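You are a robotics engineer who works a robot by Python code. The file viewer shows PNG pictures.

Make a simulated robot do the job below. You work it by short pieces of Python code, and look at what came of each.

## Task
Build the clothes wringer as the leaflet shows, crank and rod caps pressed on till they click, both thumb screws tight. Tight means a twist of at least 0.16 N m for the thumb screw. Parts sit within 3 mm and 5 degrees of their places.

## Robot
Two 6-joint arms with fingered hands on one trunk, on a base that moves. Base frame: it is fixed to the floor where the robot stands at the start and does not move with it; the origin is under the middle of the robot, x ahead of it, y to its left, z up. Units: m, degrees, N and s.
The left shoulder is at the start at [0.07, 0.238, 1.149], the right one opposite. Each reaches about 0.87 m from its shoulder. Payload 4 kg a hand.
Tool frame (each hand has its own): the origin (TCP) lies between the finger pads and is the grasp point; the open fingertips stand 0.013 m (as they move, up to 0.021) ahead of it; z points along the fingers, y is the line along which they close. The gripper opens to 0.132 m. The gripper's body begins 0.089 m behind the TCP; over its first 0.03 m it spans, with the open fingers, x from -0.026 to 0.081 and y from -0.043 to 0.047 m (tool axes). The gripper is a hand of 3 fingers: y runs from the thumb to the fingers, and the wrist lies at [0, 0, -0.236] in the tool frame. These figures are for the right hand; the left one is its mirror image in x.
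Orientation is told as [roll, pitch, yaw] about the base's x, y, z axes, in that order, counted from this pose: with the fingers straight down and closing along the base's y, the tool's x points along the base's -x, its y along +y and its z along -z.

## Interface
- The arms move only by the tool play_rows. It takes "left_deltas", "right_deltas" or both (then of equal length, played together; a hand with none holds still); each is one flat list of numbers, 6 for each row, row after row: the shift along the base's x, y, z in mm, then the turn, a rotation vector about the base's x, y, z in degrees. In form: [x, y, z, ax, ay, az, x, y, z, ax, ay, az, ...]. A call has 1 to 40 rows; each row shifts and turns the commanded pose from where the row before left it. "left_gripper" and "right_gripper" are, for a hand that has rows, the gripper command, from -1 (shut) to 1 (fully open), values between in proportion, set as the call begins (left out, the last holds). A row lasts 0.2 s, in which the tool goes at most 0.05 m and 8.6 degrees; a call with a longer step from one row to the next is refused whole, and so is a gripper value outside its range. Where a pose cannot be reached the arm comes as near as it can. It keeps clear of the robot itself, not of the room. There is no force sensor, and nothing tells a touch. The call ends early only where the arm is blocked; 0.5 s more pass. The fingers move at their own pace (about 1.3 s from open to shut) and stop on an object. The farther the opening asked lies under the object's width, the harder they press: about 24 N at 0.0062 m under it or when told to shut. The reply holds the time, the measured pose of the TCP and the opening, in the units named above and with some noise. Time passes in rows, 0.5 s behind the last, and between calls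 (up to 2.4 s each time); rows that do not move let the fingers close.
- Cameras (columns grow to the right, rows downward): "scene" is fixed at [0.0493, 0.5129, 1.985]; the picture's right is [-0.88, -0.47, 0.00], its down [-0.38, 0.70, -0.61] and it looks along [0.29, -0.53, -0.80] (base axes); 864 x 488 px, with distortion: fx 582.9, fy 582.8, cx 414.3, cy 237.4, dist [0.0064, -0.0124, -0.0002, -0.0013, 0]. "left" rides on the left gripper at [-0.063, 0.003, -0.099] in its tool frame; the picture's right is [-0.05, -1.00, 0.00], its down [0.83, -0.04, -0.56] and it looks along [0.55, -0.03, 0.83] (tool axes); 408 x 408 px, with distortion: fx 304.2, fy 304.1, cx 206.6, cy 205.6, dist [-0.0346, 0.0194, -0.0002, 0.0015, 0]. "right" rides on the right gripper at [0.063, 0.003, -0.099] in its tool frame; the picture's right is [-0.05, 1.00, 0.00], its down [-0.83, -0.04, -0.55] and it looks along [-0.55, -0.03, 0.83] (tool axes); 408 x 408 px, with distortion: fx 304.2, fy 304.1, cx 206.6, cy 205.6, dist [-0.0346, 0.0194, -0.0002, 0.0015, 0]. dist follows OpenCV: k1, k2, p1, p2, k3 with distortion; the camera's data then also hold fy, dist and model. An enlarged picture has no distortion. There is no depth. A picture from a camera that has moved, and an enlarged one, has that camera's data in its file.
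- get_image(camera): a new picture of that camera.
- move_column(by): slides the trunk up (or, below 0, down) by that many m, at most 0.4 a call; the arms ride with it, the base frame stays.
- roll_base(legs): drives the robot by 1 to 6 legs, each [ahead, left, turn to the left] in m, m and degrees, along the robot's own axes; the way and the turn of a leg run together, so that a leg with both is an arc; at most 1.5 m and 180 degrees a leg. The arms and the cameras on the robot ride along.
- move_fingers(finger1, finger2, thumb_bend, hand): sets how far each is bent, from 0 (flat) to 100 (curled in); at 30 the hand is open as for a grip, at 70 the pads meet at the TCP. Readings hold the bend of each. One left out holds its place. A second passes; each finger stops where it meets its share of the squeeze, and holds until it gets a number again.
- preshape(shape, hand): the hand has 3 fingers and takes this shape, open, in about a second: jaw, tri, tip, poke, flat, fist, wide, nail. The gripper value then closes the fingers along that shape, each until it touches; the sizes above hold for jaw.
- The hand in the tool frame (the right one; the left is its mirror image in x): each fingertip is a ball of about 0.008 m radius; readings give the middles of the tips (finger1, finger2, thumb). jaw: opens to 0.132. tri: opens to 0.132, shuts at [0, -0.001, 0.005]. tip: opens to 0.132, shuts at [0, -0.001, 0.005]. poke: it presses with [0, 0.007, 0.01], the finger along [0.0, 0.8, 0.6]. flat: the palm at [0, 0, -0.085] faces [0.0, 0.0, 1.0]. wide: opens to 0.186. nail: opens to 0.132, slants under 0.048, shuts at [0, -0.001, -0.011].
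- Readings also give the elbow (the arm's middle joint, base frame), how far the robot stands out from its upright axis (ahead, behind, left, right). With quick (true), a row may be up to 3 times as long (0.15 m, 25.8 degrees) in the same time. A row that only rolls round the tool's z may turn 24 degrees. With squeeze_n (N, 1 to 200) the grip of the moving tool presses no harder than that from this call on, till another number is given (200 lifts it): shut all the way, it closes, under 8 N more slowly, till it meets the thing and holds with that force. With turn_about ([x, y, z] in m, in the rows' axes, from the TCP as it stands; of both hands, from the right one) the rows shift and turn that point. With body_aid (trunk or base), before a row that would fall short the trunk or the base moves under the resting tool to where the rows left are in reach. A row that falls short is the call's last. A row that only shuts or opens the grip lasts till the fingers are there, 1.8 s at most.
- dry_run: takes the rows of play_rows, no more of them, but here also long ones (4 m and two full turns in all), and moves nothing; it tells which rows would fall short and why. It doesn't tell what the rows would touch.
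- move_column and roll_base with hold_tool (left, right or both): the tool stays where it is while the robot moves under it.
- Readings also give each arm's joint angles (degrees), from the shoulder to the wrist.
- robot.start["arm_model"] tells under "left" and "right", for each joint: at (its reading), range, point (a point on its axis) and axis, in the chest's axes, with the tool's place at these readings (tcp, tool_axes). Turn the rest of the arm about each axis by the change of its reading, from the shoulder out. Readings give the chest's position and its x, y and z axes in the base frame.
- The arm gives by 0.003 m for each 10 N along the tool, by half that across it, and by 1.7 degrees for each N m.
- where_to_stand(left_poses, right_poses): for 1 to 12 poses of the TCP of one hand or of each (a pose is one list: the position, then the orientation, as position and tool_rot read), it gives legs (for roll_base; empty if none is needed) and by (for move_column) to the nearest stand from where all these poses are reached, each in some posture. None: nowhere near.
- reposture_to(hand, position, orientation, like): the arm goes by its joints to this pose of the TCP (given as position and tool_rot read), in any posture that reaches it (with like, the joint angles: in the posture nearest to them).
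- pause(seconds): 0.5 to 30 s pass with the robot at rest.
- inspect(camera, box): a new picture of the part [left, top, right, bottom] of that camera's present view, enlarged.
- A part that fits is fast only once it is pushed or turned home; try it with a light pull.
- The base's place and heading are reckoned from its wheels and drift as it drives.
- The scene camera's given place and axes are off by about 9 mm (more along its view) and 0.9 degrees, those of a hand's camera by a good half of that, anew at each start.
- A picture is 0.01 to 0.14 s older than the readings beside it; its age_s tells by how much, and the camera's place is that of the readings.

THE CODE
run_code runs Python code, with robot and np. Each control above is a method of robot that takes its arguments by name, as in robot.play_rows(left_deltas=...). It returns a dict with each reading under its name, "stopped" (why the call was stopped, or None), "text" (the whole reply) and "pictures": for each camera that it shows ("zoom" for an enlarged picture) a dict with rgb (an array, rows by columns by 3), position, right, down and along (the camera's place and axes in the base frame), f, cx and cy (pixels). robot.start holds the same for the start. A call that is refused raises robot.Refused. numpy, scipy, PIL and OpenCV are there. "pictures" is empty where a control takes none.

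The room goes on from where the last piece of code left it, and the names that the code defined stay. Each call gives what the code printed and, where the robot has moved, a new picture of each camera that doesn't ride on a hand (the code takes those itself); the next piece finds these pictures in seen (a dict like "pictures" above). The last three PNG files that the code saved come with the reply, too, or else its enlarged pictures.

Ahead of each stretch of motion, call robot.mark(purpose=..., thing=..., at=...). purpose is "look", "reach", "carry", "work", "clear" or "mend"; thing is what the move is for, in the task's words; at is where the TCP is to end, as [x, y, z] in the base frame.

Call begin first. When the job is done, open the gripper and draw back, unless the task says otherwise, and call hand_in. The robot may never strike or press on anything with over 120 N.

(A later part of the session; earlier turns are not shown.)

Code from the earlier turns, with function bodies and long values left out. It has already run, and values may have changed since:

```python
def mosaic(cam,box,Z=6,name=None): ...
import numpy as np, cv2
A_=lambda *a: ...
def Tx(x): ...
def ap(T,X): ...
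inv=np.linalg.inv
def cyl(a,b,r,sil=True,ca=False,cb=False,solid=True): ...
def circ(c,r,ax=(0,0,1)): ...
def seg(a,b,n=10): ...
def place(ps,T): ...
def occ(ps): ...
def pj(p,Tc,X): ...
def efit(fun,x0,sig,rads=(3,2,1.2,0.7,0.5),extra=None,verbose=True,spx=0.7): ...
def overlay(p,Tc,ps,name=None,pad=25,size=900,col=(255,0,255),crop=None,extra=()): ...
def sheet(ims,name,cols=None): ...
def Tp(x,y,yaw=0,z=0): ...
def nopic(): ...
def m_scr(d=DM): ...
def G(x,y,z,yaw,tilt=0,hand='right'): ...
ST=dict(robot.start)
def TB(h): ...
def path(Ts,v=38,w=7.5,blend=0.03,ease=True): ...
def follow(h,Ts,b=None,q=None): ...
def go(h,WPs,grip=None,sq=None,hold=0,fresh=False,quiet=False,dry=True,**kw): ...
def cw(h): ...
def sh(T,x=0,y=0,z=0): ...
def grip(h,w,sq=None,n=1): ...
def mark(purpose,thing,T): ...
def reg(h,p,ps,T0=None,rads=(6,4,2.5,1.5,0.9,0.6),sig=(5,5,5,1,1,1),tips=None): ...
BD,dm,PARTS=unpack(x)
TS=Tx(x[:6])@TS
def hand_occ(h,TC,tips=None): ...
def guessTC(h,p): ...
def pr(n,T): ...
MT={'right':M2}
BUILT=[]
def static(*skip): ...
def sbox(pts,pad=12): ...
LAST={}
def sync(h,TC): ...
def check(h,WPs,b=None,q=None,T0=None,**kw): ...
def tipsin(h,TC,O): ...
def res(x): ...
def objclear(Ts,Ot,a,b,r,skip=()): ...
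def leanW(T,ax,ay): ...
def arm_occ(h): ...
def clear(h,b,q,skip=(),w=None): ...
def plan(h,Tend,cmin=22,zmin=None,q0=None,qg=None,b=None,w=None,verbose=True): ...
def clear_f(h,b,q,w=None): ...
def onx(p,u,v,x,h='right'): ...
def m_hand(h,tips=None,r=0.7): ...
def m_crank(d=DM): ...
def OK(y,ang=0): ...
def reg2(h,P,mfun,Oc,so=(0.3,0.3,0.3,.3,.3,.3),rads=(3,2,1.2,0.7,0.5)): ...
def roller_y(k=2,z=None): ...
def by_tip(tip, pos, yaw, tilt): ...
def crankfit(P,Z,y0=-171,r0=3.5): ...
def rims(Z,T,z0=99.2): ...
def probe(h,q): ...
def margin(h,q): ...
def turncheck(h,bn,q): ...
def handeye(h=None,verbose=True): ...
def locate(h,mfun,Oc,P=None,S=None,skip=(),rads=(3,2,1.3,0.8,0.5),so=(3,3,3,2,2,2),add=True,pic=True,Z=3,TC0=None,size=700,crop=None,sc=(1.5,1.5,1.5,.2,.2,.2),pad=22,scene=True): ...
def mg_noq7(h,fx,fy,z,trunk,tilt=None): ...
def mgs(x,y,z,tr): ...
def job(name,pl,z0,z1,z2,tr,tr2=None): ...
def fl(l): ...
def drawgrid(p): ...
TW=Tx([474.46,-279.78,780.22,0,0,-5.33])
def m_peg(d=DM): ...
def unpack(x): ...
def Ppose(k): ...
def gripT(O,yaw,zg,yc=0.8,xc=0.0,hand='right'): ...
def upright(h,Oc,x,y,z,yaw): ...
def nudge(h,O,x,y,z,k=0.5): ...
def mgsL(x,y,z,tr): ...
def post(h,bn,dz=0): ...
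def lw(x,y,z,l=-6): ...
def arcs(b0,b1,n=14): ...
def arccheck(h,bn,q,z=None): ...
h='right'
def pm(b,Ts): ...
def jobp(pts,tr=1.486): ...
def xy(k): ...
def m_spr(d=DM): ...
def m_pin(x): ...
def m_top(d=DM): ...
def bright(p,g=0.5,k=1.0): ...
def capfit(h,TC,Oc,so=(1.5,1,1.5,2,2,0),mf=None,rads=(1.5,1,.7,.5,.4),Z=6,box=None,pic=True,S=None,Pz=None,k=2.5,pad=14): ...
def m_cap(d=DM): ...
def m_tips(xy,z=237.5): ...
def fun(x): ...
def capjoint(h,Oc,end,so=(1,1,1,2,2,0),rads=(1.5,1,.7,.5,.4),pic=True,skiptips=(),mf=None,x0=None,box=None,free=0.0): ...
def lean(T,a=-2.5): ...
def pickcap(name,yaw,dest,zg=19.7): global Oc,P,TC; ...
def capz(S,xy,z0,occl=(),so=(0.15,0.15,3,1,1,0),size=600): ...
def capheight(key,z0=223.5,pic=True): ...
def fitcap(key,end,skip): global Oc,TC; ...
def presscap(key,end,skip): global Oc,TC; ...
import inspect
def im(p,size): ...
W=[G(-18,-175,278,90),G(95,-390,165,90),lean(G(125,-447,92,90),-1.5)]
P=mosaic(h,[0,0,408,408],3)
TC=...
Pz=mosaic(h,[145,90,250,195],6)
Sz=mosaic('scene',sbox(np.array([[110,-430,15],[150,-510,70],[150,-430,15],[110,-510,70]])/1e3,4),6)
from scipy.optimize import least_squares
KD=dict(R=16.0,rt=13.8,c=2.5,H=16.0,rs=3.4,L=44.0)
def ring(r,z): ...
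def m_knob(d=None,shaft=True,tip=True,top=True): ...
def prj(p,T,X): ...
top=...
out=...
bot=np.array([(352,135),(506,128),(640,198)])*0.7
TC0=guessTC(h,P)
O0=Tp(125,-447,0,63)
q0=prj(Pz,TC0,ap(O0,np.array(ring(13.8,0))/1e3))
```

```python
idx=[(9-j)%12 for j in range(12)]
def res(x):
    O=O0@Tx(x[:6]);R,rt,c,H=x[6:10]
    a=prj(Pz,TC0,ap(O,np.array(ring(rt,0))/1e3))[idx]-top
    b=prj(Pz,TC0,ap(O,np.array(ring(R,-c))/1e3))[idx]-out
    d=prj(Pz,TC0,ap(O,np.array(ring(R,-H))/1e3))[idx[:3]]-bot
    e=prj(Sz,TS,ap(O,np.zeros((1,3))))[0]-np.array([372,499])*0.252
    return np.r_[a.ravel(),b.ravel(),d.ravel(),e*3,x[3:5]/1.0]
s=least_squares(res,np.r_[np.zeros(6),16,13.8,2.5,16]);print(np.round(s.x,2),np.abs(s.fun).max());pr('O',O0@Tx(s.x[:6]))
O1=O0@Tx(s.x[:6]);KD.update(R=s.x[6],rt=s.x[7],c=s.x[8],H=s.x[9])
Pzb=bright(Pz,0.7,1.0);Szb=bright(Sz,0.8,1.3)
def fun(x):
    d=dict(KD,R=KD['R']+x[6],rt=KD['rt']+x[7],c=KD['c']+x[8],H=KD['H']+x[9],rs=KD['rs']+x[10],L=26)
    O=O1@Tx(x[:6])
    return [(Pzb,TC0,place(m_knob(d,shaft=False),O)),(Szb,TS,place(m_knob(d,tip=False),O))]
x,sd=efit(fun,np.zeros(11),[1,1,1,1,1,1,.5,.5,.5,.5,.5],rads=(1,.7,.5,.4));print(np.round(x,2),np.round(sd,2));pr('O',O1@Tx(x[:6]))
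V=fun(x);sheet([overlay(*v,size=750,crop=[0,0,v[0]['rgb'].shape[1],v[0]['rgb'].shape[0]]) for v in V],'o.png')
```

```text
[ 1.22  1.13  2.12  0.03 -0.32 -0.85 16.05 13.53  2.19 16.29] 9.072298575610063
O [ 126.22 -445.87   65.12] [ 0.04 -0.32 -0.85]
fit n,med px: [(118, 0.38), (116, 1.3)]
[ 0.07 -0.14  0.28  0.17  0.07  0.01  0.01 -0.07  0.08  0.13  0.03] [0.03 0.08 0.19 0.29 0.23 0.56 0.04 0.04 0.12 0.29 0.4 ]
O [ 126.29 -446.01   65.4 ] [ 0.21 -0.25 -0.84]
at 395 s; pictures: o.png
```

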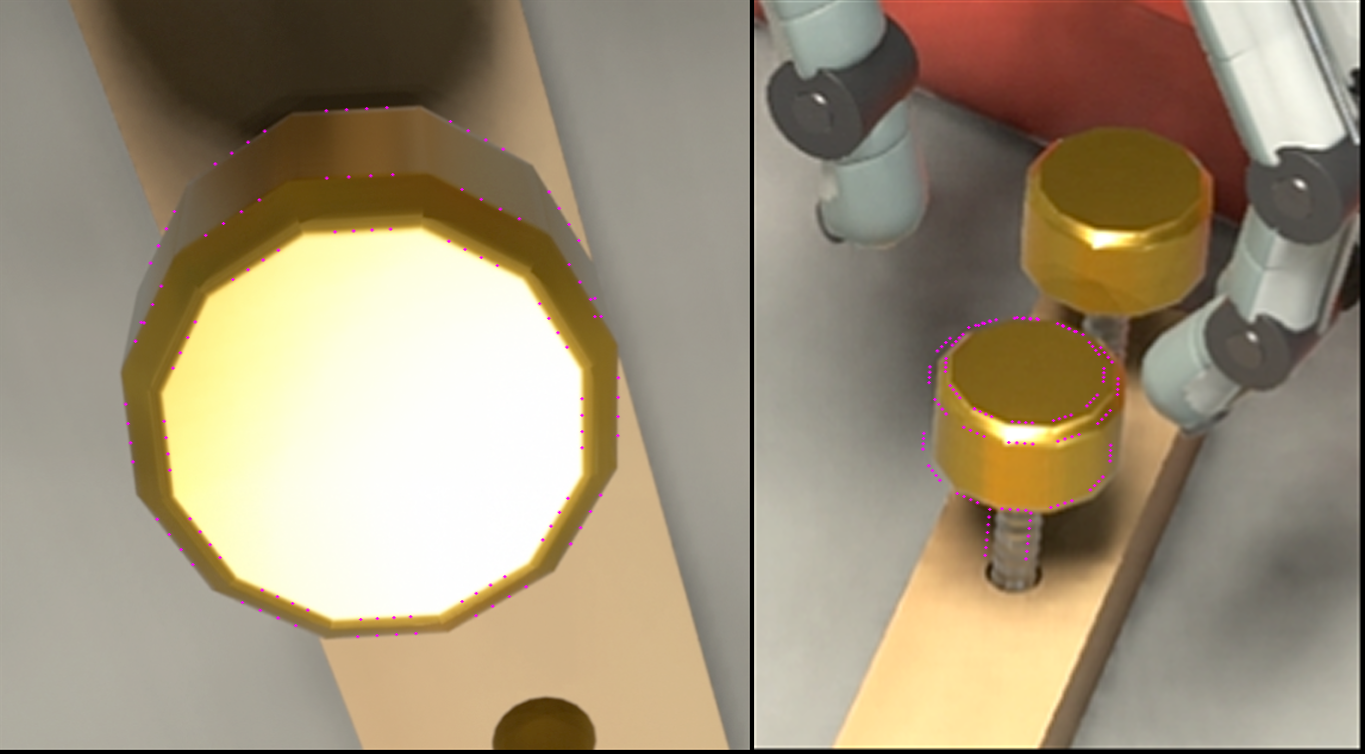

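```python
KD.update(R=16.0,rt=13.5,c=2.25,H=16.2,rs=3.4)
O1=O1@Tx(x[:6])
def fun(x):
    d=dict(KD,R=KD['R']+x[6],rt=KD['rt']+x[7],c=KD['c']+x[8],H=KD['H']+x[9],rs=KD['rs']+x[10],L=26)
    O=O1@Tx(x[:6]);T=sh(TC0,*x[11:14])
    return [(Pzb,T,place(m_knob(d,shaft=False),O)),(Szb,TS,place(m_knob(d,tip=False),O))]
x0=np.zeros(14);x0[0]=-1.5;x0[11]=-1.5
x,sd=efit(fun,x0,[3,3,3,1,1,1,.5,.5,.5,.5,.5,2,1.5,1.5],rads=(1,.7,.5,.4));print(np.round(x,2),np.round(sd,2));pr('O',O1@Tx(x[:6]))
V=fun(x);sheet([overlay(*v,size=750,crop=[0,0,v[0]['rgb'].shape[1],v[0]['rgb'].shape[0]]) for v in V],'o.png')
```

```text
fit n,med px: [(118, 0.43), (137, 0.33)]
[-1.51 -0.13  0.15 -0.1   0.05  0.01  0.07 -0.03  0.01  0.11  0.21 -1.52 -0.12  0.17] [0.53 0.96 0.92 0.27 0.23 0.56 0.11 0.09 0.12 0.26 0.28 0.51 1.11 1.09]
O [ 124.77 -446.12   65.54] [ 0.11 -0.2  -0.83]
at 395 s; pictures: o.png
```

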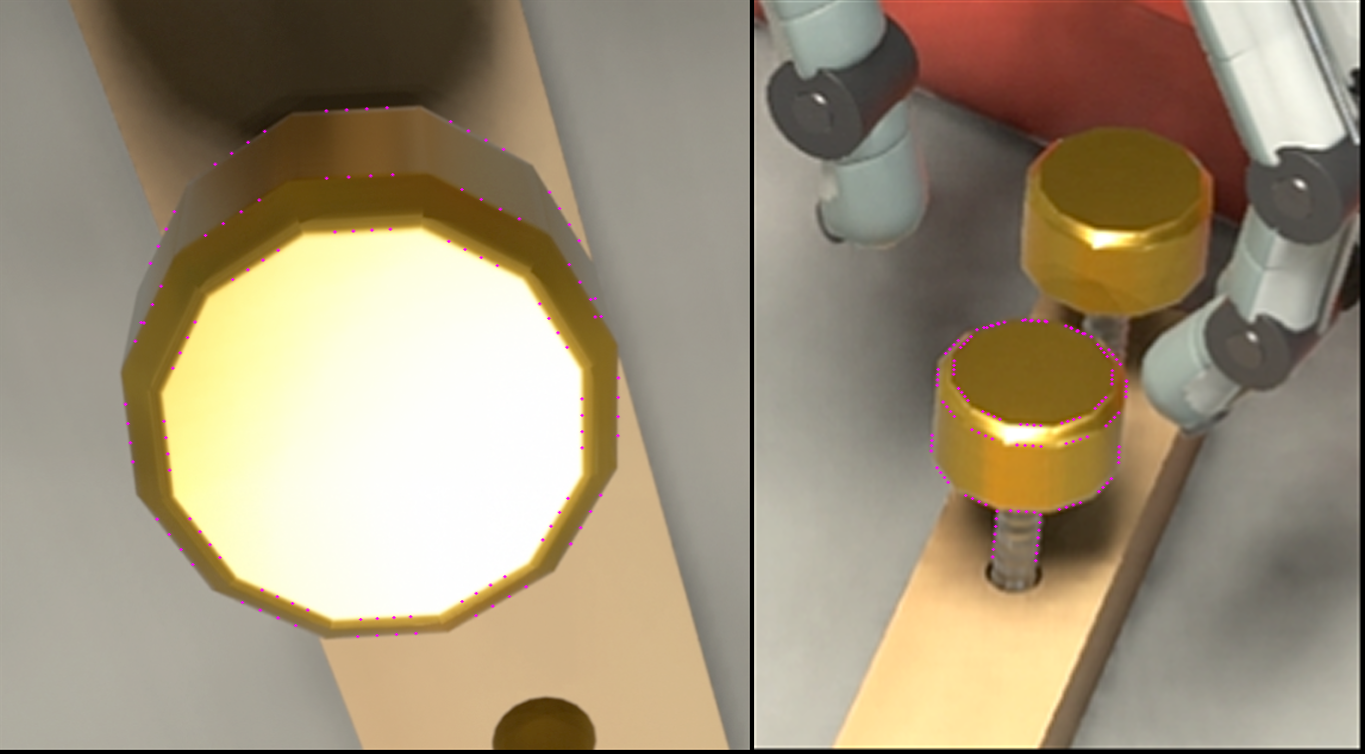

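```python
TC=sh(TC0,*x[11:14]);O=O1@Tx(x[:6]);KD.update(R=16.05,rt=13.47,c=2.25,H=16.2,rs=3.5)
def knobfit(h,Oc,so=(1,1,1,1,1,2),sc=(0,0,0,0,0,0),TC0=None,rads=(2,1.3,.8,.5,.4),box=None,L=None,pic=True,st=(),P=None,shaft=True,tip=True,fitL=0,fingers=True,gam=0.7,k=1.1):
    """knob pose from the enlarged hand picture and the enlarged scene picture"""
    d0=dict(KD) if L is None else dict(KD,L=L)
    if box is None:
        p0=robot.get_image(camera=h)['pictures'][h];Tg=guessTC(h,p0) if TC0 is None else TC0
        X=ap(Tg@Oc,np.array(ring(17,0)+ring(17,-17)+[A_(0,0,-d0['H']-d0['L']-12)])/1e3);q=prj(p0,Tg,X)
        box=[int(max(0,q[:,0].min()-14)),int(max(0,q[:,1].min()-14)),int(min(408,q[:,0].max()+14)),int(min(408,q[:,1].max()+14))]
    Pz=bright(mosaic(h,box,6),gam,k);TC0=guessTC(h,Pz) if TC0 is None else TC0
    X=ap(TC0@Oc,np.array(ring(36,8)+ring(36,-17)+ring(12,-d0['H']-d0['L']-10))/1e3)
    Sz=bright(mosaic('scene',sbox(X,3),6),0.8,1.3)
    def fun(x):
        T=TC0@Tx(x[:6]);d=dict(d0,L=d0['L']+x[12]);ob=place(m_knob(d,shaft=shaft,tip=tip),T@Oc@Tx(x[6:12]));ho=place(m_hand(h,r=-0.3),T@inv(MT[h]))
        return [(Pz,T,ob+ho+occ(list(st))),(Sz,TS,occ(list(st))+ob+ho+arm_occ(h))]+([(P,T,list(st)+occ(ob)+hand_occ(h,T))] if P is not None else [])
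    x,sd=efit(fun,np.zeros(13),list(sc)+list(so)+[fitL],rads=rads);V=fun(x);T=V[0][1];On=Oc@Tx(x[6:12])
    print('cam',np.round(x[:6],2),'obj',np.round(x[6:],2),'sd',np.round(sd[6:],2));pr('KNOB',T@On);pr('in tool',MT[h]@On)
    print('tip at',np.round(ap(T@On,A_(0,0,-d0['H']-d0['L']-x[12])/1e3)*1e3,2),'L %.1f'%(d0['L']+x[12]));LAST.update(Pz=Pz,Sz=Sz,V=V)
    if pic: sheet([overlay(*v,size=750,crop=[0,0,v[0]['rgb'].shape[1],v[0]['rgb'].shape[0]]) for v in V[:2]],'o.png')
    else: nopic()
    return T,On
sync(h,TC)
Tg=lean(gripT(O,89.2,-7.3+4.8,yc=1.6,xc=0.0),-1.3);pr('target',Tg)
go(h,[Tg],v=14)
p0=robot.get_image(camera=h)['pictures'][h];Tn=sh(guessTC(h,p0),*x[11:14])
TC,Oc=knobfit(h,inv(Tn)@O,TC0=Tn,so=(.3,.3,.3,.3,.3,1),sc=(2,2,2,.2,.2,.3),L=25,tip=False,rads=(5,3,2,1.3,.8,.5))
print(tipsin(h,TC,TC@Oc))
```

```text
target [ 126.37 -446.14   63.04] [178.7   0.  -90.8]
t 396.5 right W pos [ 129.9 -446.7   62.9] rot [ 1.5 -0.3 89.2] grip 50.3 bend [55.0, 55.0, 55.0] q [-18, 51, 0, 43, 78, -51, -142] trunk 1.491
   meas-cmd [ 3.51 -0.51 -0.1   0.3   0.2   0.03]
fit n,med px: [(118, 0.75), (128, 0.41)]
cam [-0.91  0.52  0.07  0.01 -0.02 -0.  ] obj [-0.87 -0.56 -0.43 -0.01  0.11  0.06  0.  ] sd [0.02 0.05 0.1  0.14 0.16 0.51 0.  ]
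KNOB [ 124.88 -446.27   65.32] [ 0.09 -0.1  -0.78]
in tool [ 0.58  4.26 -2.66] [179.81   1.59 -89.97]
tip at [ 124.95 -446.2    24.12] L 25.0
[[-28.  -10.8  -7. ]
 [-28.3  12.3  -6.9]
 [ 38.2   0.9  -7.6]]
at 396 s; pictures: scene, o.png
```

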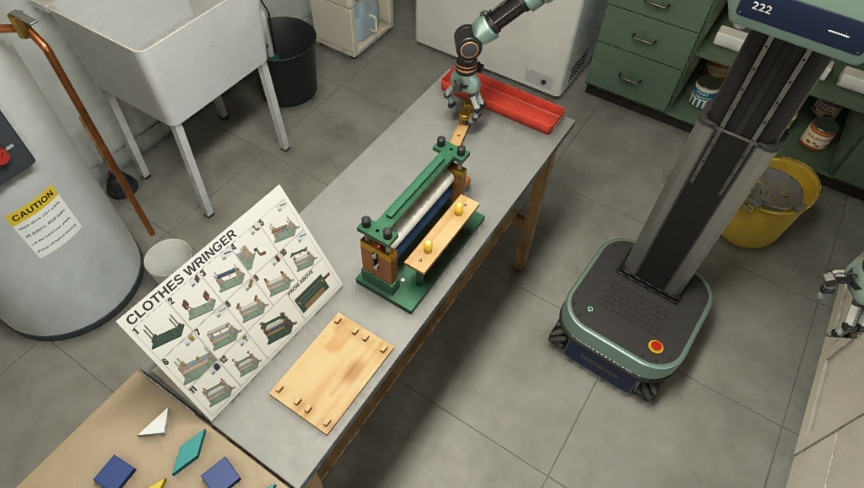

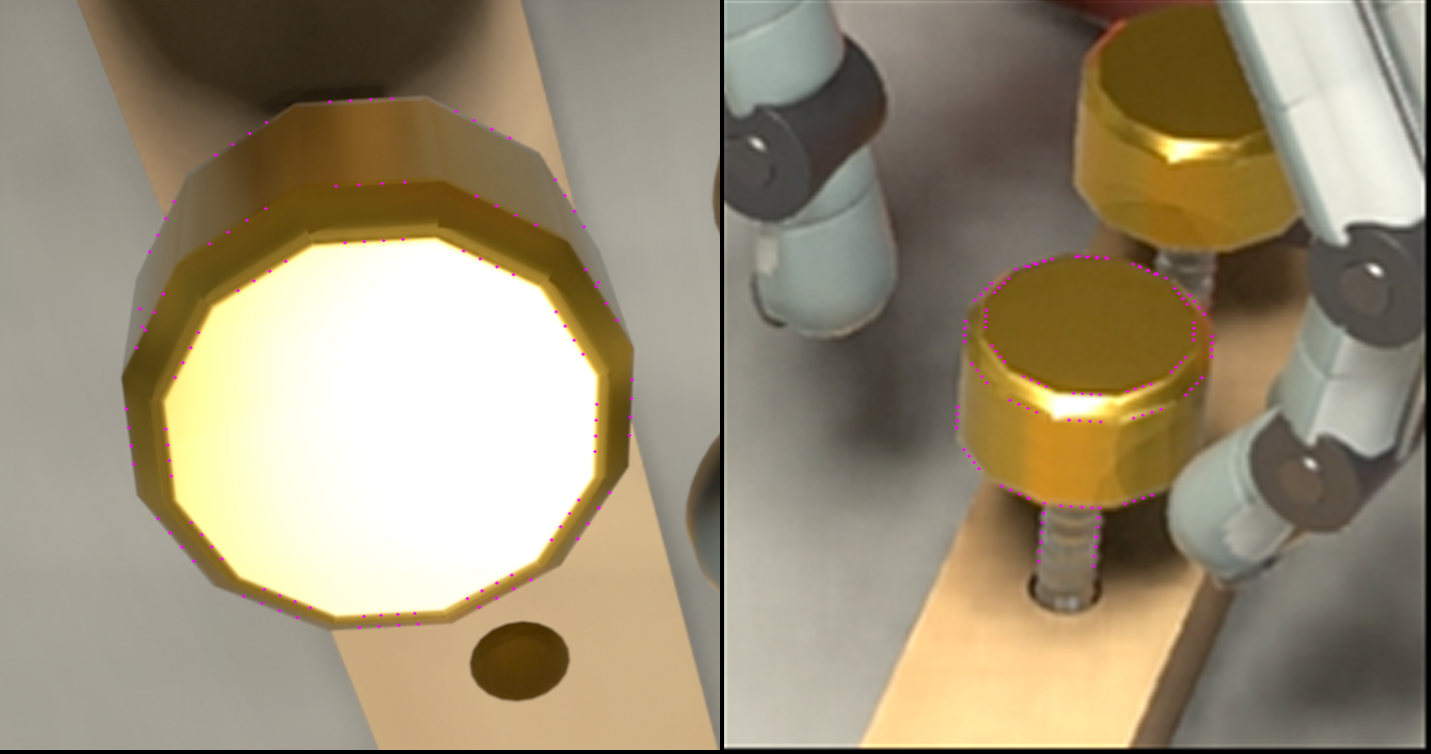

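```python
go(h,[sh(cw(h),-2.4,-0.5,0)],grip=42,v=10)
grip(h,0,18,n=3);print(ST['right_fingertips'])
del PARTS['scr1']
p0=robot.get_image(camera=h)['pictures'][h];Tn=sh(guessTC(h,p0),-2.2,0,0.2)
O=TC@Oc
TC,Oc=knobfit(h,inv(Tn)@O,TC0=Tn,so=(1,1,1,2,2,3),sc=(2,2,2,.2,.2,.3),L=25,tip=False,rads=(5,3,2,1.3,.8,.5))
print(tipsin(h,TC,TC@Oc))
```

```text
t 397.2 right W pos [ 127.5 -447.3   60.4] rot [ 1.4 -0.2 89.1] grip 36.5 bend [60.0, 60.0, 60.0] q [-19, 51, 0, 44, 78, -50, -141] trunk 1.491
   meas-cmd [ 3.55 -0.61 -2.6   0.2   0.1  -0.07]
t 398.6 right W pos [ 127.6 -446.8   60.2] rot [ 1.4 -0.2 89.1] grip 23.7 bend [63.0, 62.0, 63.0] q [-19, 51, 0, 44, 78, -50, -141] trunk 1.491
   tips [[12.6, 20.3, 5.1], [-11.4, 21.2, 6.5], [0.2, -19.9, 4.5]]
[[0.0126, 0.0203, 0.0051], [-0.0114, 0.0212, 0.0065], [0.0002, -0.0199, 0.0045]]
fit n,med px: [(113, 1.01), (106, 0.35)]
cam [-1.64  0.61 -1.21  0.   -0.03 -0.  ] obj [-1.6   0.52 -0.8  -0.    0.21 -0.53  0.  ] sd [0.02 0.06 0.11 0.18 0.22 0.61 0.  ]
KNOB [ 125.01 -446.01   65.8 ] [ 0.08  0.08 -1.33]
in tool [-0.91  2.24 -3.69] [179.87   1.35 -89.51]
tip at [ 124.95 -445.95   24.6 ] L 25.0
[[-18.1 -13.6  -8.4]
 [-19.3  10.4  -9.7]
 [ 21.9  -0.9  -8.7]]
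at 399 s; pictures: scene, o.png
```

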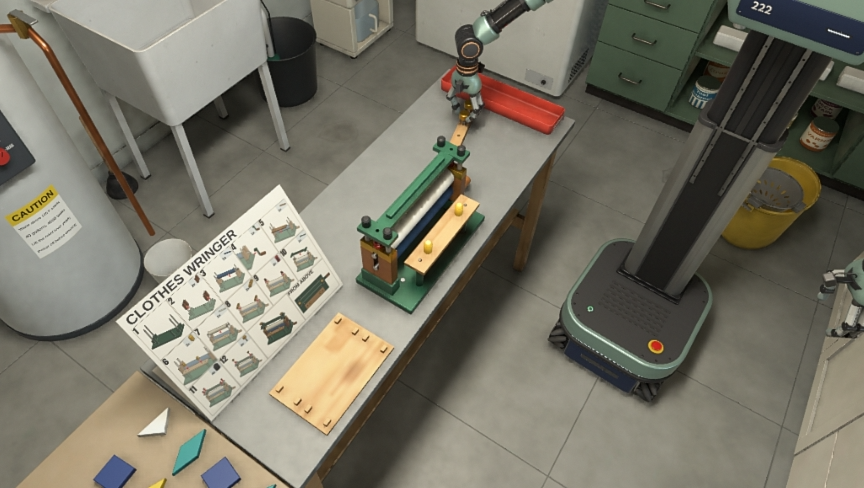

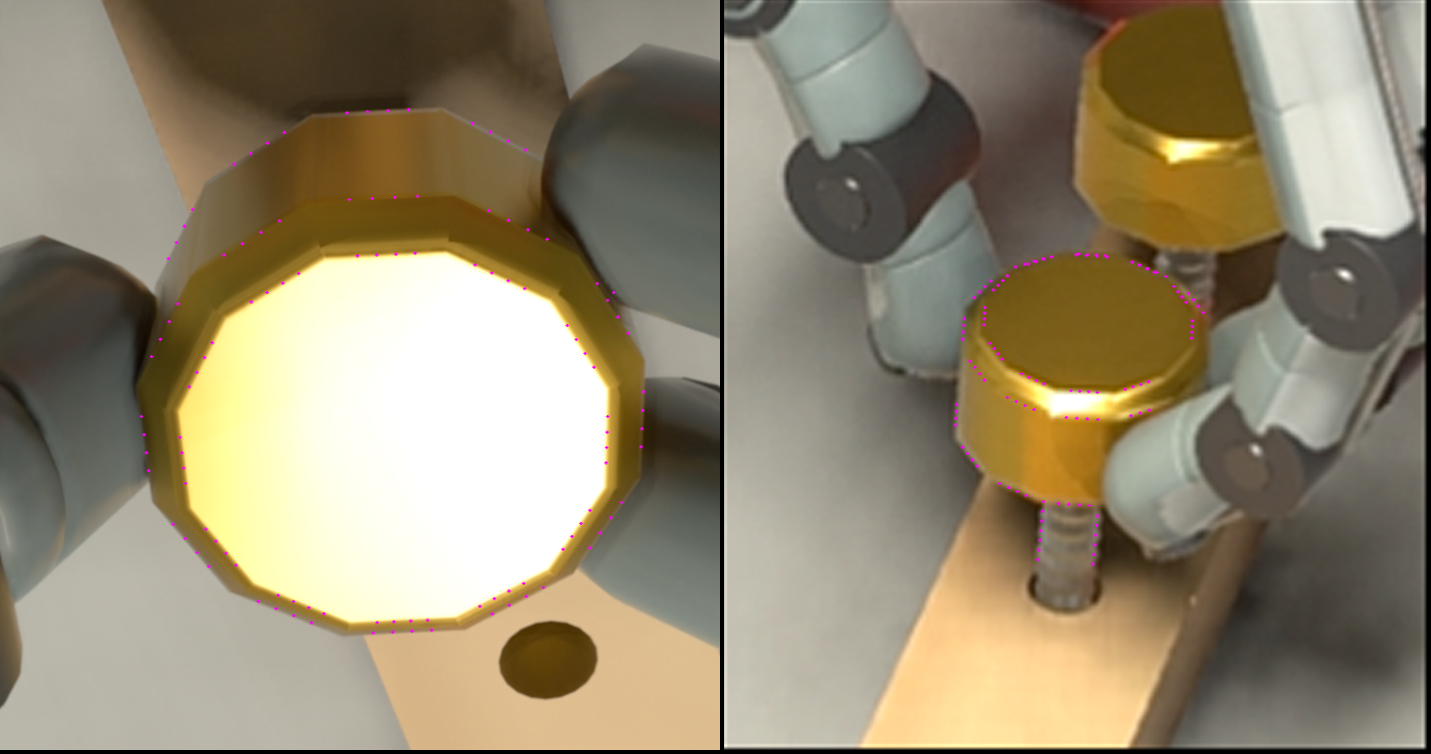

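```python
mark('carry','thumb screw',G(-0.7,-150.2,285,90))
Tb=cw(h)
go(h,[sh(Tb,1.0,0,6),sh(Tb,1.5,0,34)],v=8,blend=0.001)
p0=robot.get_image(camera=h)['pictures'][h];Tn=sh(guessTC(h,p0),-2.0,0,0.2)
TC,Oc=knobfit(h,Oc,TC0=Tn,so=(1,1,1,2,2,3),sc=(2,2,2,.2,.2,.3),L=35,tip=False,rads=(3,2,1.3,.8,.5))
im(LAST['Sz'],900).save('a.png')
```

```text
t 400.2 right W pos [ 130.  -446.4   94.9] rot [ 1.5 -0.2 89.3] grip 23.7 bend [63.0, 62.0, 63.0] q [-29, 58, 0, 55, 84, -49, -134] trunk 1.491
   meas-cmd [ 4.5   0.2  -2.1   0.2   0.2   0.13]
fit n,med px: [(113, 0.71), (112, 0.38)]
cam [-0.58  0.26 -1.12  0.02 -0.    0.01] obj [-0.05  0.12  0.07 -0.32 -0.03  0.09  0.  ] sd [0.02 0.05 0.1  0.16 0.2  0.58 0.  ]
KNOB [ 126.18 -446.3    99.38] [-0.23  0.1  -1.09]
in tool [-1.02  2.29 -3.76] [179.55   1.38 -89.6 ]
tip at [ 126.09 -446.51   48.18] L 35.0
at 400 s; pictures: scene, o.png, a.png
```

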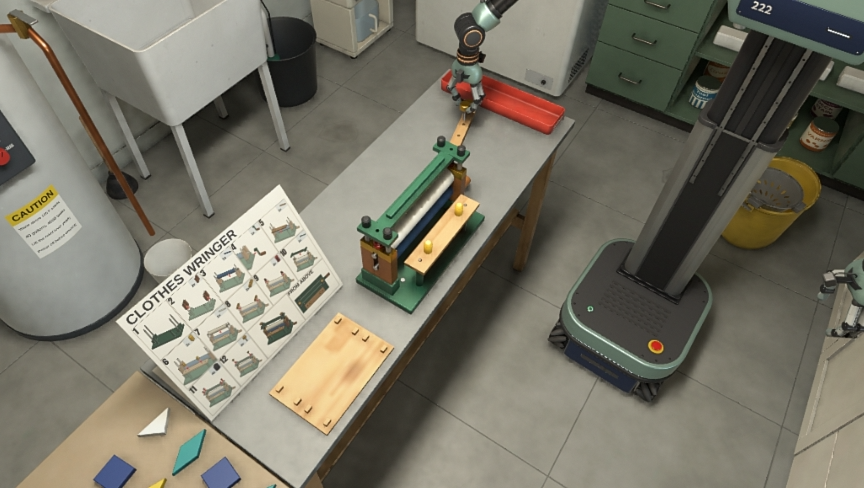

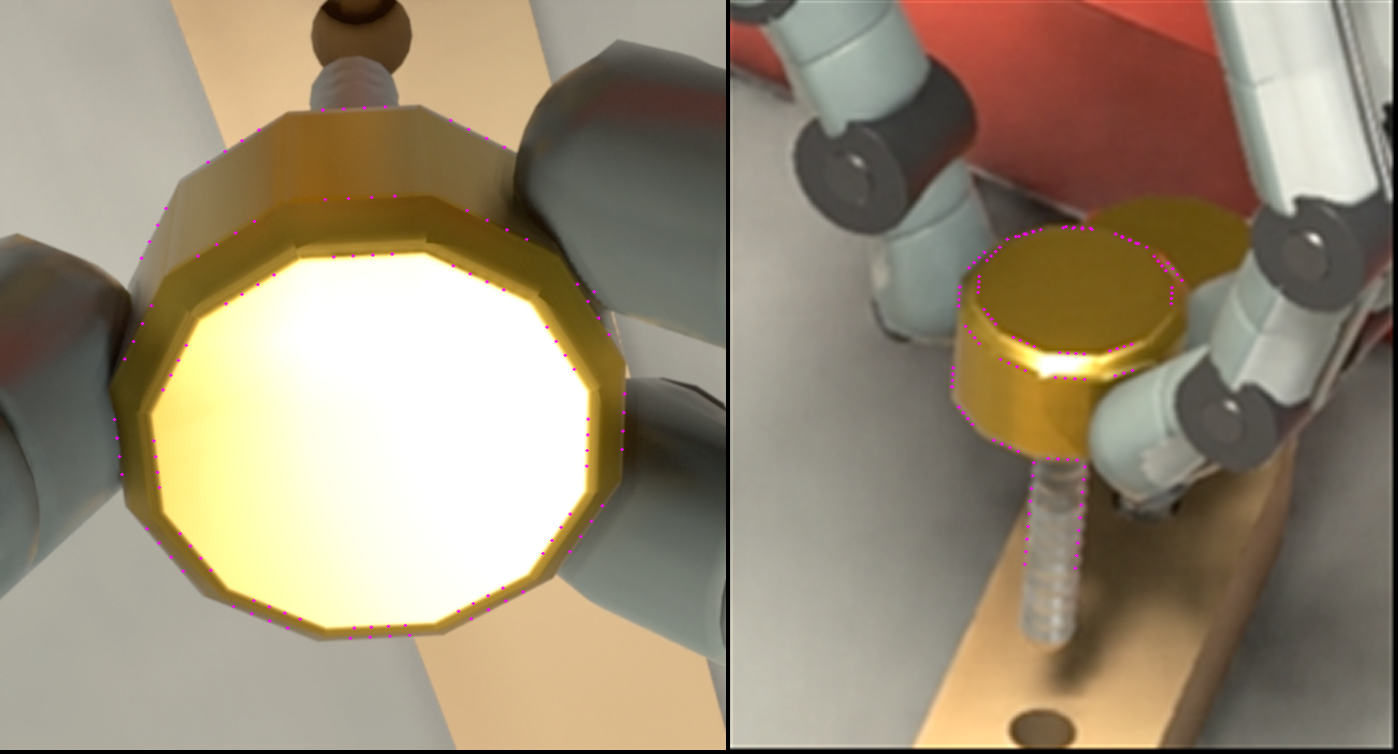

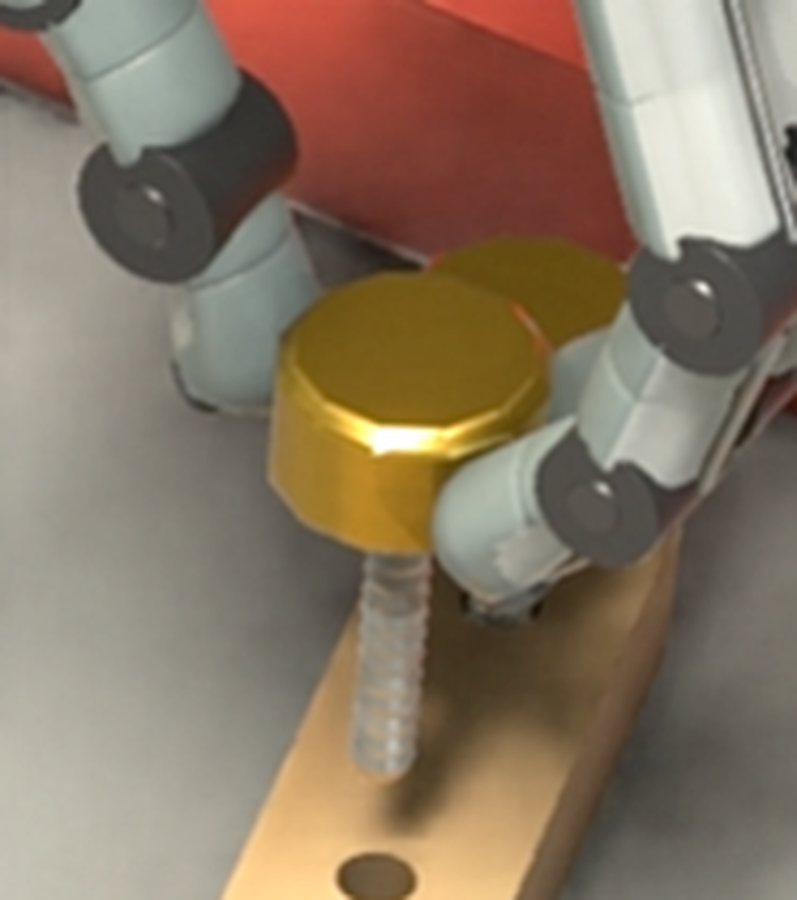

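```python
KD['rs']=3.6
TC,Oc=knobfit(h,Oc,TC0=TC,so=(1,1,1,2,2,3),sc=(1,1,1,.2,.2,.3),L=47,tip=True,fitL=3,rads=(1.3,.8,.5))
Sx=LAST['Sz'];O=TC@Oc
# thread profile along the shaft
from scipy.ndimage import map_coordinates
zs=np.arange(-66,-24,0.1);g=Sx['rgb'].astype(float).mean(2)
cam=ap(inv(O),TS[:3,3]);u=cam.copy();u[2]=0;u/=np.linalg.norm(u)
q=prj(Sx,TS,ap(O,np.array([u*3.6+A_(0,0,z) for z in zs])/1e3));prof=map_coordinates(g,[q[:,1],q[:,0]],order=1)
d=prof-np.convolve(prof,np.ones(60)/60,'same');d=d[40:-40];F=np.abs(np.fft.rfft(d*np.hanning(len(d)),8192));f=np.fft.rfftfreq(8192,0.1);m=f>0.15;print('pitch',1/f[m][np.argmax(F[m])])
```

```text
fit n,med px: [(131, 0.73), (132, 0.39)]
cam [-0.03  0.05 -0.03  0.03 -0.01 -0.  ] obj [-0.    0.01  0.01 -0.09  0.24 -0.04 -3.16] sd [0.02 0.05 0.1  0.13 0.08 0.6  0.41]
KNOB [ 126.22 -446.32   99.41] [-0.35  0.33 -1.13]
in tool [-1.03  2.29 -3.76] [179.46   1.14 -89.56]
tip at [ 125.86 -446.69   39.37] L 43.8
pitch 4.708045977011494
at 400 s; pictures: o.png
```

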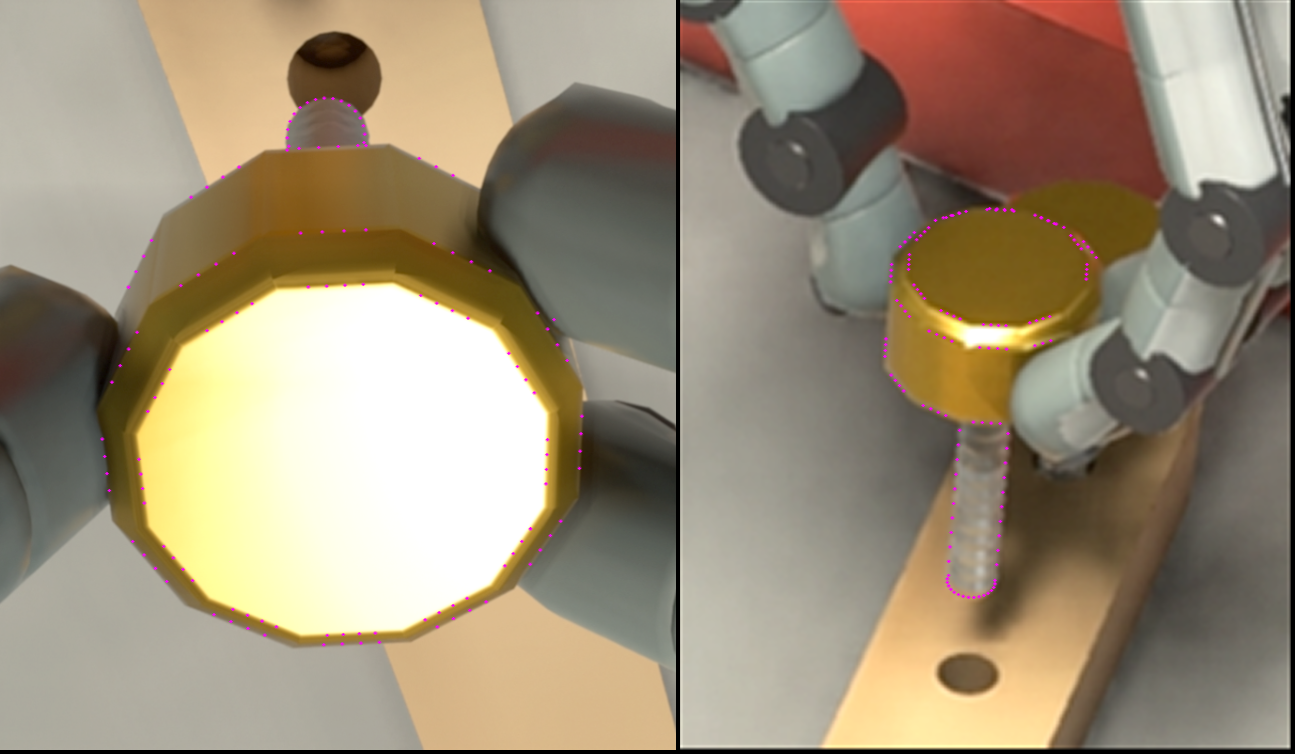

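```python
KD['L']=43.9
HOLE={'R':(-0.7,-150.2),'L':(-0.7,149.8)}
sync(h,TC)
Te=upright(h,Oc,*HOLE['R'],289.5,146);pr('end',Te)
W=[G(110,-420,150,96),G(20,-250,292,130),sh(Te,0,-12,10),Te]
check(h,W)
Ts=path([TB(h)]+[TW@T for T in W])
print(objclear(Ts,MT[h]@Oc,(0,0,-58),(0,0,-16),4));print(objclear(Ts,MT[h]@Oc,(0,0,-8),(0,0,-7),17))
print(ST["right joints allow a turn about the tool's z of"] if "right joints allow a turn about the tool's z of" in ST else None)
```

```text
end [   1.36 -148.92  285.68] [178.87   0.55 -34.01]
rows 12 min margin -99 at row 3 [-52, 80, 0, 79, 94, -38, -122] max step 25 end q [-66, 134, 0, 79, 149, -34, -166] clearance ((26, 'fingers', 'capFR'), 11)
[(217, 'crank'), (204, 'crank'), (188, 'crank'), (173, 'crank'), (164, 'crank'), (148, 'crank'), (123, 'top'), (97, 'top'), (68, 'top'), (37, 'top'), (13, 'top'), (6, 'top')]
[(215, 'crank'), (209, 'crank'), (199, 'crank'), (190, 'crank'), (165, 'top'), (137, 'top'), (114, 'top'), (97, 'capRR'), (75, 'capRR'), (50, 'capRR'), (34, 'capRR'), (25, 'capFR')]
[300.0, -40.0]
at 400 s; pictures: none, as the robot has not moved
```

```python
for W in ([G(115,-425,120,94),G(40,-280,215,118),sh(Te,3,-42,6),sh(Te,0,-12,6),Te],[G(110,-420,120,94),G(20,-260,225,118),sh(Te,0,-42,6),sh(Te,0,-12,6),Te]):
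    check(h,W)
    Ts=path([TB(h)]+[TW@T for T in W])
    print(objclear(Ts,MT[h]@Oc,(0,0,-58),(0,0,-16),4));print(objclear(Ts,MT[h]@Oc,(0,0,-8),(0,0,-7),17))
    f=follow(h,Ts,None,None);print([(round(a[0]),np.round(a[2]).astype(int).tolist()) for a in f])
```

```text
rows 12 min margin 15 at row 11 [15, 46, 0, 79, 46, -98, -157] max step 10 end q [15, 46, 0, 79, 46, -98, -157] clearance ((22, 'fingers', 'capRR'), 9)
[(214, 'crank'), (189, 'crank'), (164, 'crank'), (144, 'crank'), (130, 'crank'), (114, 'crank'), (97, 'crank'), (76, 'top'), (54, 'top'), (32, 'top'), (11, 'top'), (6, 'top')]
[(211, 'crank'), (192, 'crank'), (174, 'crank'), (161, 'crank'), (142, 'crank'), (115, 'top'), (87, 'top'), (66, 'top'), (53, 'capRR'), (42, 'capRR'), (32, 'capFR'), (25, 'capFR')]
[(34, [-32, 60, 0, 61, 82, -48, -130]), (30, [-36, 64, 0, 69, 81, -48, -125]), (29, [-37, 67, 0, 75, 79, -49, -123]), (31, [-35, 70, 0, 79, 77, -52, -122]), (34, [-32, 70, 0, 83, 75, -56, -121]), (39, [-27, 69, 0, 86, 71, -62, -123]), (45, [-21, 67, 0, 88, 68, -69, -127]), (39, [-14, 65, 0, 88, 66, -75, -133]), (32, [-8, 62, 0, 88, 63, -82, -140]), (24, [0, 58, 0, 88, 59, -89, -148]), (17, [10, 50, 0, 83, 50, -96, -155]), (15, [15, 46, 0, 79, 46, -98, -157])]
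rows 13 min margin 15 at row 12 [15, 46, 0, 79, 46, -98, -157] max step 10 end q [15, 46, 0, 79, 46, -98, -157] clearance ((20, 'fingers', 'capRR'), 9)
[(213, 'crank'), (187, 'crank'), (163, 'crank'), (142, 'crank'), (127, 'crank'), (115, 'crank'), (95, 'crank'), (81, 'top'), (63, 'top'), (47, 'top'), (30, 'top'), (11, 'top'), (6, 'top')]
[(209, 'crank'), (189, 'crank'), (171, 'crank'), (158, 'crank'), (142, 'crank'), (122, 'top'), (93, 'top'), (69, 'top'), (56, 'top'), (49, 'capRR'), (43, 'capRR'), (32, 'capFR'), (25, 'capFR')]
[(35, [-31, 59, 0, 60, 82, -49, -130]), (30, [-36, 63, 0, 69, 80, -48, -124]), (30, [-36, 66, 0, 75, 78, -49, -121]), (31, [-35, 69, 0, 80, 76, -52, -119]), (33, [-33, 69, 0, 83, 74, -55, -118]), (38, [-28, 69, 0, 86, 71, -61, -119]), (44, [-22, 67, 0, 89, 67, -67, -120]), (41, [-16, 64, 0, 90, 64, -74, -125]), (36, [-11, 62, 0, 90, 63, -79, -132]), (31, [-6, 60, 0, 89, 61, -84, -139]), (25, [0, 57, 0, 89, 58, -90, -147]), (17, [10, 50, 0, 83, 50, -97, -155]), (15, [15, 46, 0, 79, 46, -98, -157])]
at 400 s; pictures: none, as the robot has not moved
```

```python
W=[G(115,-425,120,94),G(40,-280,217,118),sh(Te,3,-42,12),sh(Te,0,0,12),Te]
check(h,W)
go(h,W,v=42,blend=0.02)
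def knobjoint(h,Oc,end,so=(.3,.3,.3,.5,.5,1),rads=(1.5,1,.7,.5,.4),pic=True,tip=True,L=None,box=None):
    P=mosaic(h,[0,0,408,408],3);st=[p for p in static() if not(p['k']=='cyl' and abs(p['r']-BD['tr']/1e3)<1e-6)]
    TC0=guessTC(h,P)
    xx,_=efit(lambda x:[(P,TC0@Tx(x),st+hand_occ(h,TC0@Tx(x))+occ(place(m_knob(),TC0@Tx(x)@Oc)))],np.zeros(6),[3,3,3,.25,.25,.4],rads=(6,4,3,2,1.3),verbose=False);print('reg',np.round(xx,2))
    return knobfit(h,Oc,so=so,sc=(1,1,1,.15,.15,.15),TC0=TC0@Tx(xx),rads=rads,st=st,P=P,pic=pic,tip=tip,L=L,box=box)
TC,Oc=knobjoint(h,Oc,-1)
V=LAST['V'];st=static()
sheet([overlay(V[0][0],V[0][1],place(m_knob(),TC@Oc)+st,size=750,crop=[0,0,V[0][0]['rgb'].shape[1],V[0][0]['rgb'].shape[0]]),overlay(V[1][0],TS,place(m_knob(),TC@Oc)+st+hand_occ(h,TC),size=750,crop=[0,0,V[1][0]['rgb'].shape[1],V[1][0]['rgb'].shape[0]])],'o.png')
```

```text
rows 12 min margin 15 at row 11 [15, 46, 0, 79, 46, -98, -157] max step 11 end q [15, 46, 0, 79, 46, -98, -157] clearance ((26, 'fingers', 'capFR'), 11)
t 403.1 right W pos [   1.9 -147.9  285.3] rot [  1.1  -0.4 145.7] grip 23.7 bend [63.0, 62.0, 63.0] q [14, 47, 0, 80, 46, -98, -156] trunk 1.491
   meas-cmd [ 0.5   1.05 -0.34 -0.06 -0.14 -0.26]
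reg [ 0.34  0.97  1.9   0.01  0.06 -0.3 ]
fit n,med px: [(131, 1.16), (83, 0.66), (524, 0.69)]
cam [-0.01  0.32 -0.27  0.05  0.01 -0.04] obj [ 0.16 -0.03 -0.05 -0.14  0.18 -0.12  0.  ] sd [0.03 0.05 0.09 0.08 0.09 0.57 0.  ]
KNOB [  -2.63 -148.59  288.91] [-0.34 -0.01 55.57]
in tool [-1.    2.13 -3.72] [179.32   0.96 -89.44]
tip at [  -2.33 -148.78  228.81] L 43.9
at 403 s; pictures: scene, o.png
```

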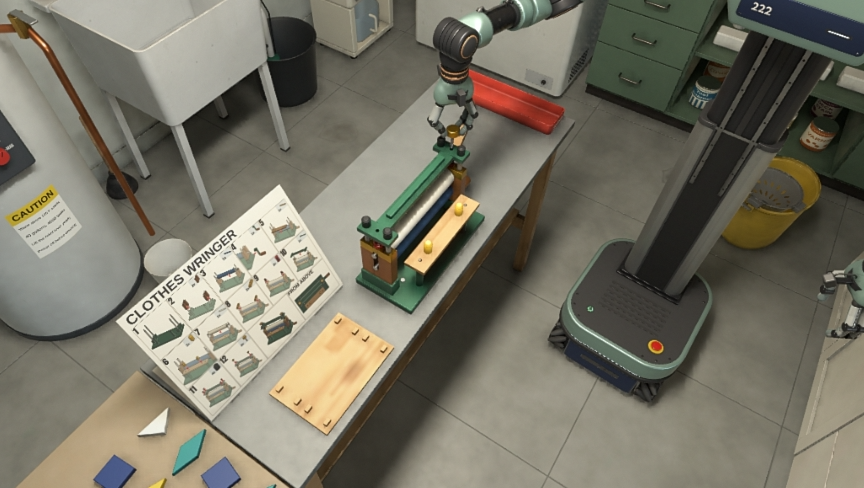

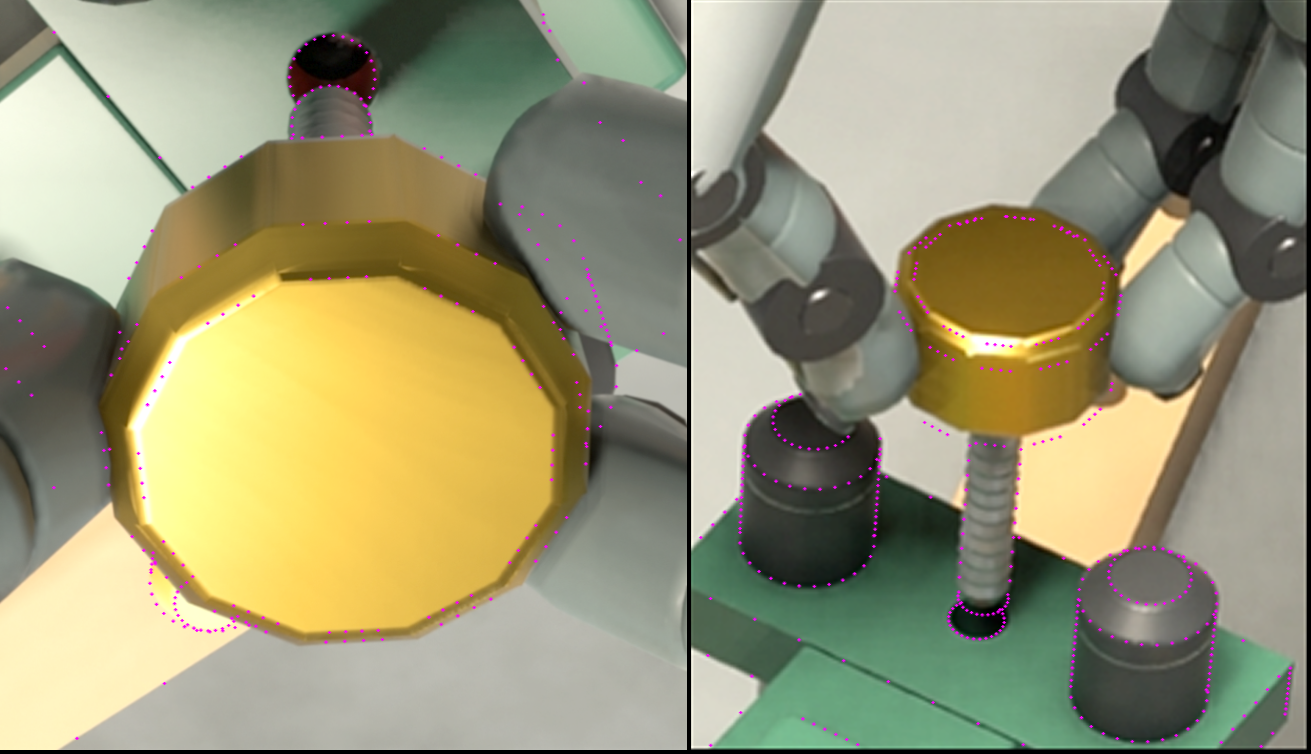

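```python
Pz,Sz,P=LAST['Pz'],LAST['Sz'],LAST['V'][2][0]
st=[p for p in static() if not(p['k']=='cyl' and abs(p['r']-BD['tr']/1e3)<1e-6)]
TC0=TC.copy();K0=dict(KD)
def fun(x):
    T=TC0@Tx(x[:6]);s=1+x[12]/100;d={k:v*s for k,v in K0.items()};d['L']+=x[13];d['H']+=x[14];d['rs']+=x[15]
    O=Oc.copy();O[:3,3]*=s;O=O@Tx(x[6:12]);ob=place(m_knob(d),T@O);ho=place(m_hand(h,r=-0.3),T@inv(MT[h]))
    fun.out=(T,O,d)
    return [(Pz,T,ob+ho+st),(Sz,TS,occ(st)+ob+ho+arm_occ(h)),(P,T,st+occ(ob)+hand_occ(h,T))]
x0=np.zeros(16);x0[12]=-1.2
x,sd=efit(fun,x0,[1,1,1,.15,.15,.15,.5,.5,.5,1,1,1,3,1,.3,.2],rads=(1.5,1,.7,.5,.4));V=fun(x);print(np.round(x,2),np.round(sd,2))
T,O,d=fun.out;print(d);pr('KNOB',T@O);pr('in tool',MT[h]@O);print('tip',ap(T@O,A_(0,0,-d['H']-d['L'])/1e3)*1e3)
sheet([overlay(*v,size=750,crop=[0,0,v[0]['rgb'].shape[1],v[0]['rgb'].shape[0]]) for v in V[:2]],'o.png')
```

```text
fit n,med px: [(181, 0.87), (149, 0.44), (520, 0.7)]
[ 0.17  0.21 -0.32  0.01 -0.03 -0.02  0.   -0.02  0.02  0.08 -0.07 -0.08 -0.83 -0.17 -0.24  0.2 ] [0.1  0.13 0.16 0.03 0.03 0.03 0.02 0.07 0.12 0.14 0.06 0.56 0.21 0.37 0.16 0.06]
{'R': np.float64(15.916911308792153), 'rt': np.float64(13.35830500494893), 'c': np.float64(2.2313427068400213), 'H': np.float64(15.82423453545199), 'rs': np.float64(3.771739014885588), 'L': np.float64(43.36399490643621)}
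KNOB [  -2.26 -148.97  290.08] [-0.28 -0.12 55.49]
in tool [-0.51  2.14 -4.52] [179.4    1.03 -89.36]
tip [  -1.9571 -149.0375  230.8917]
at 403 s; pictures: o.png
```

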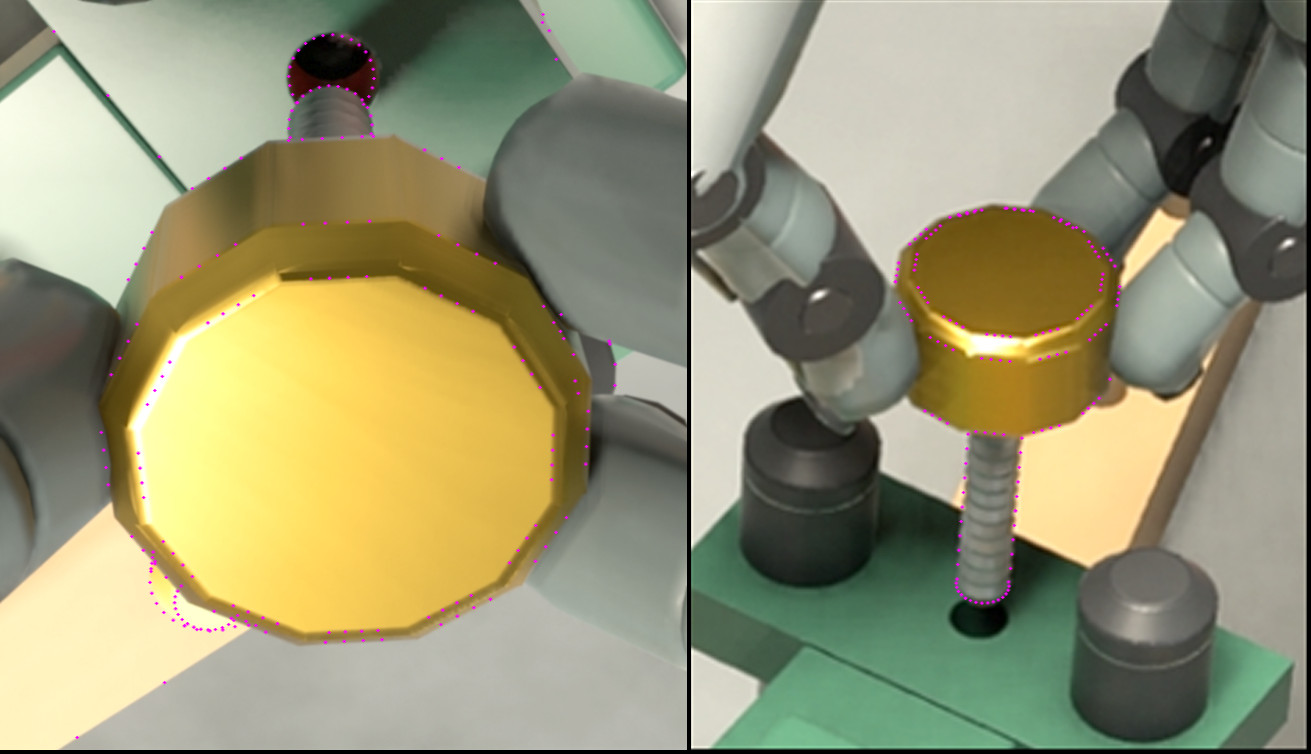

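```python
TC,Oc=T,O;KD.update(R=15.92,rt=13.4,c=2.23,H=15.85,rs=3.75,L=43.4)
def tipof(O): return ap(O,A_(0,0,-KD['H']-KD['L'])/1e3)*1e3
def holefit(TC,Oc,key,z=222.45):
    Pz,Sz=LAST['Pz'],LAST['Sz'];ob=occ(place(m_knob(),TC@Oc));x0,y0=HOLE[key]
    def fun(x):
        c=[circ((x0+x[0],y0+x[1],z+x[2]),4.15+x[3])];return [(Pz,TC,c+ob),(Sz,TS,c+ob+occ([p for b in BUILT[-4:] for p in place(b[0](),b[1])]))]
    x,sd=efit(fun,np.zeros(4),[1,1,.4,.2],rads=(1,.7,.5,.4));print('hole',np.round([x0+x[0],y0+x[1],z+x[2],4.15+x[3]],2),np.round(sd,2));return A_(x0+x[0],y0+x[1],z+x[2])
H=holefit(TC,Oc,'R');t=tipof(TC@Oc);print(t)
go(h,[sh(cw(h),H[0]-t[0],H[1]-t[1],225.3-t[2])],v=4)
TC,Oc=knobjoint(h,Oc,-1);H=holefit(TC,Oc,'R')
```

```text
fit n,med px: [(21, 0.29), (25, 0.56)]
hole [  -0.94 -150.3   222.63    4.25] [0.09 0.08 0.25 0.05]
[  -1.9568 -149.0376  230.8299]
t 403.9 right W pos [   2.4 -149.2  280. ] rot [  0.8  -0.3 145.7] grip 23.7 bend [63.0, 62.0, 63.0] q [14, 47, 0, 79, 46, -97, -157] trunk 1.491
   meas-cmd [-0.    0.95 -0.11  0.14 -0.39 -0.26]
reg [ 1.63 -0.1   1.07 -0.06  0.07 -0.39]
fit n,med px: [(130, 1.18), (150, 0.44), (553, 0.76)]
cam [ 0.03  0.42 -0.74  0.02  0.   -0.01] obj [ 0.01  0.02 -0.06 -0.04  0.03 -0.26  0.  ] sd [0.03 0.05 0.09 0.07 0.08 0.57 0.  ]
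KNOB [  -0.73 -150.81  284.84] [-0.28 -0.34 55.19]
in tool [-0.54  2.13 -4.46] [179.36   1.   -89.09]
tip at [  -0.29 -150.69  225.6 ] L 43.4
fit n,med px: [(17, 0.3), (20, 0.91)]
hole [  -1.33 -149.83  222.72    4.06] [0.14 0.11 0.32 0.09]
at 404 s; pictures: scene, o.png
```

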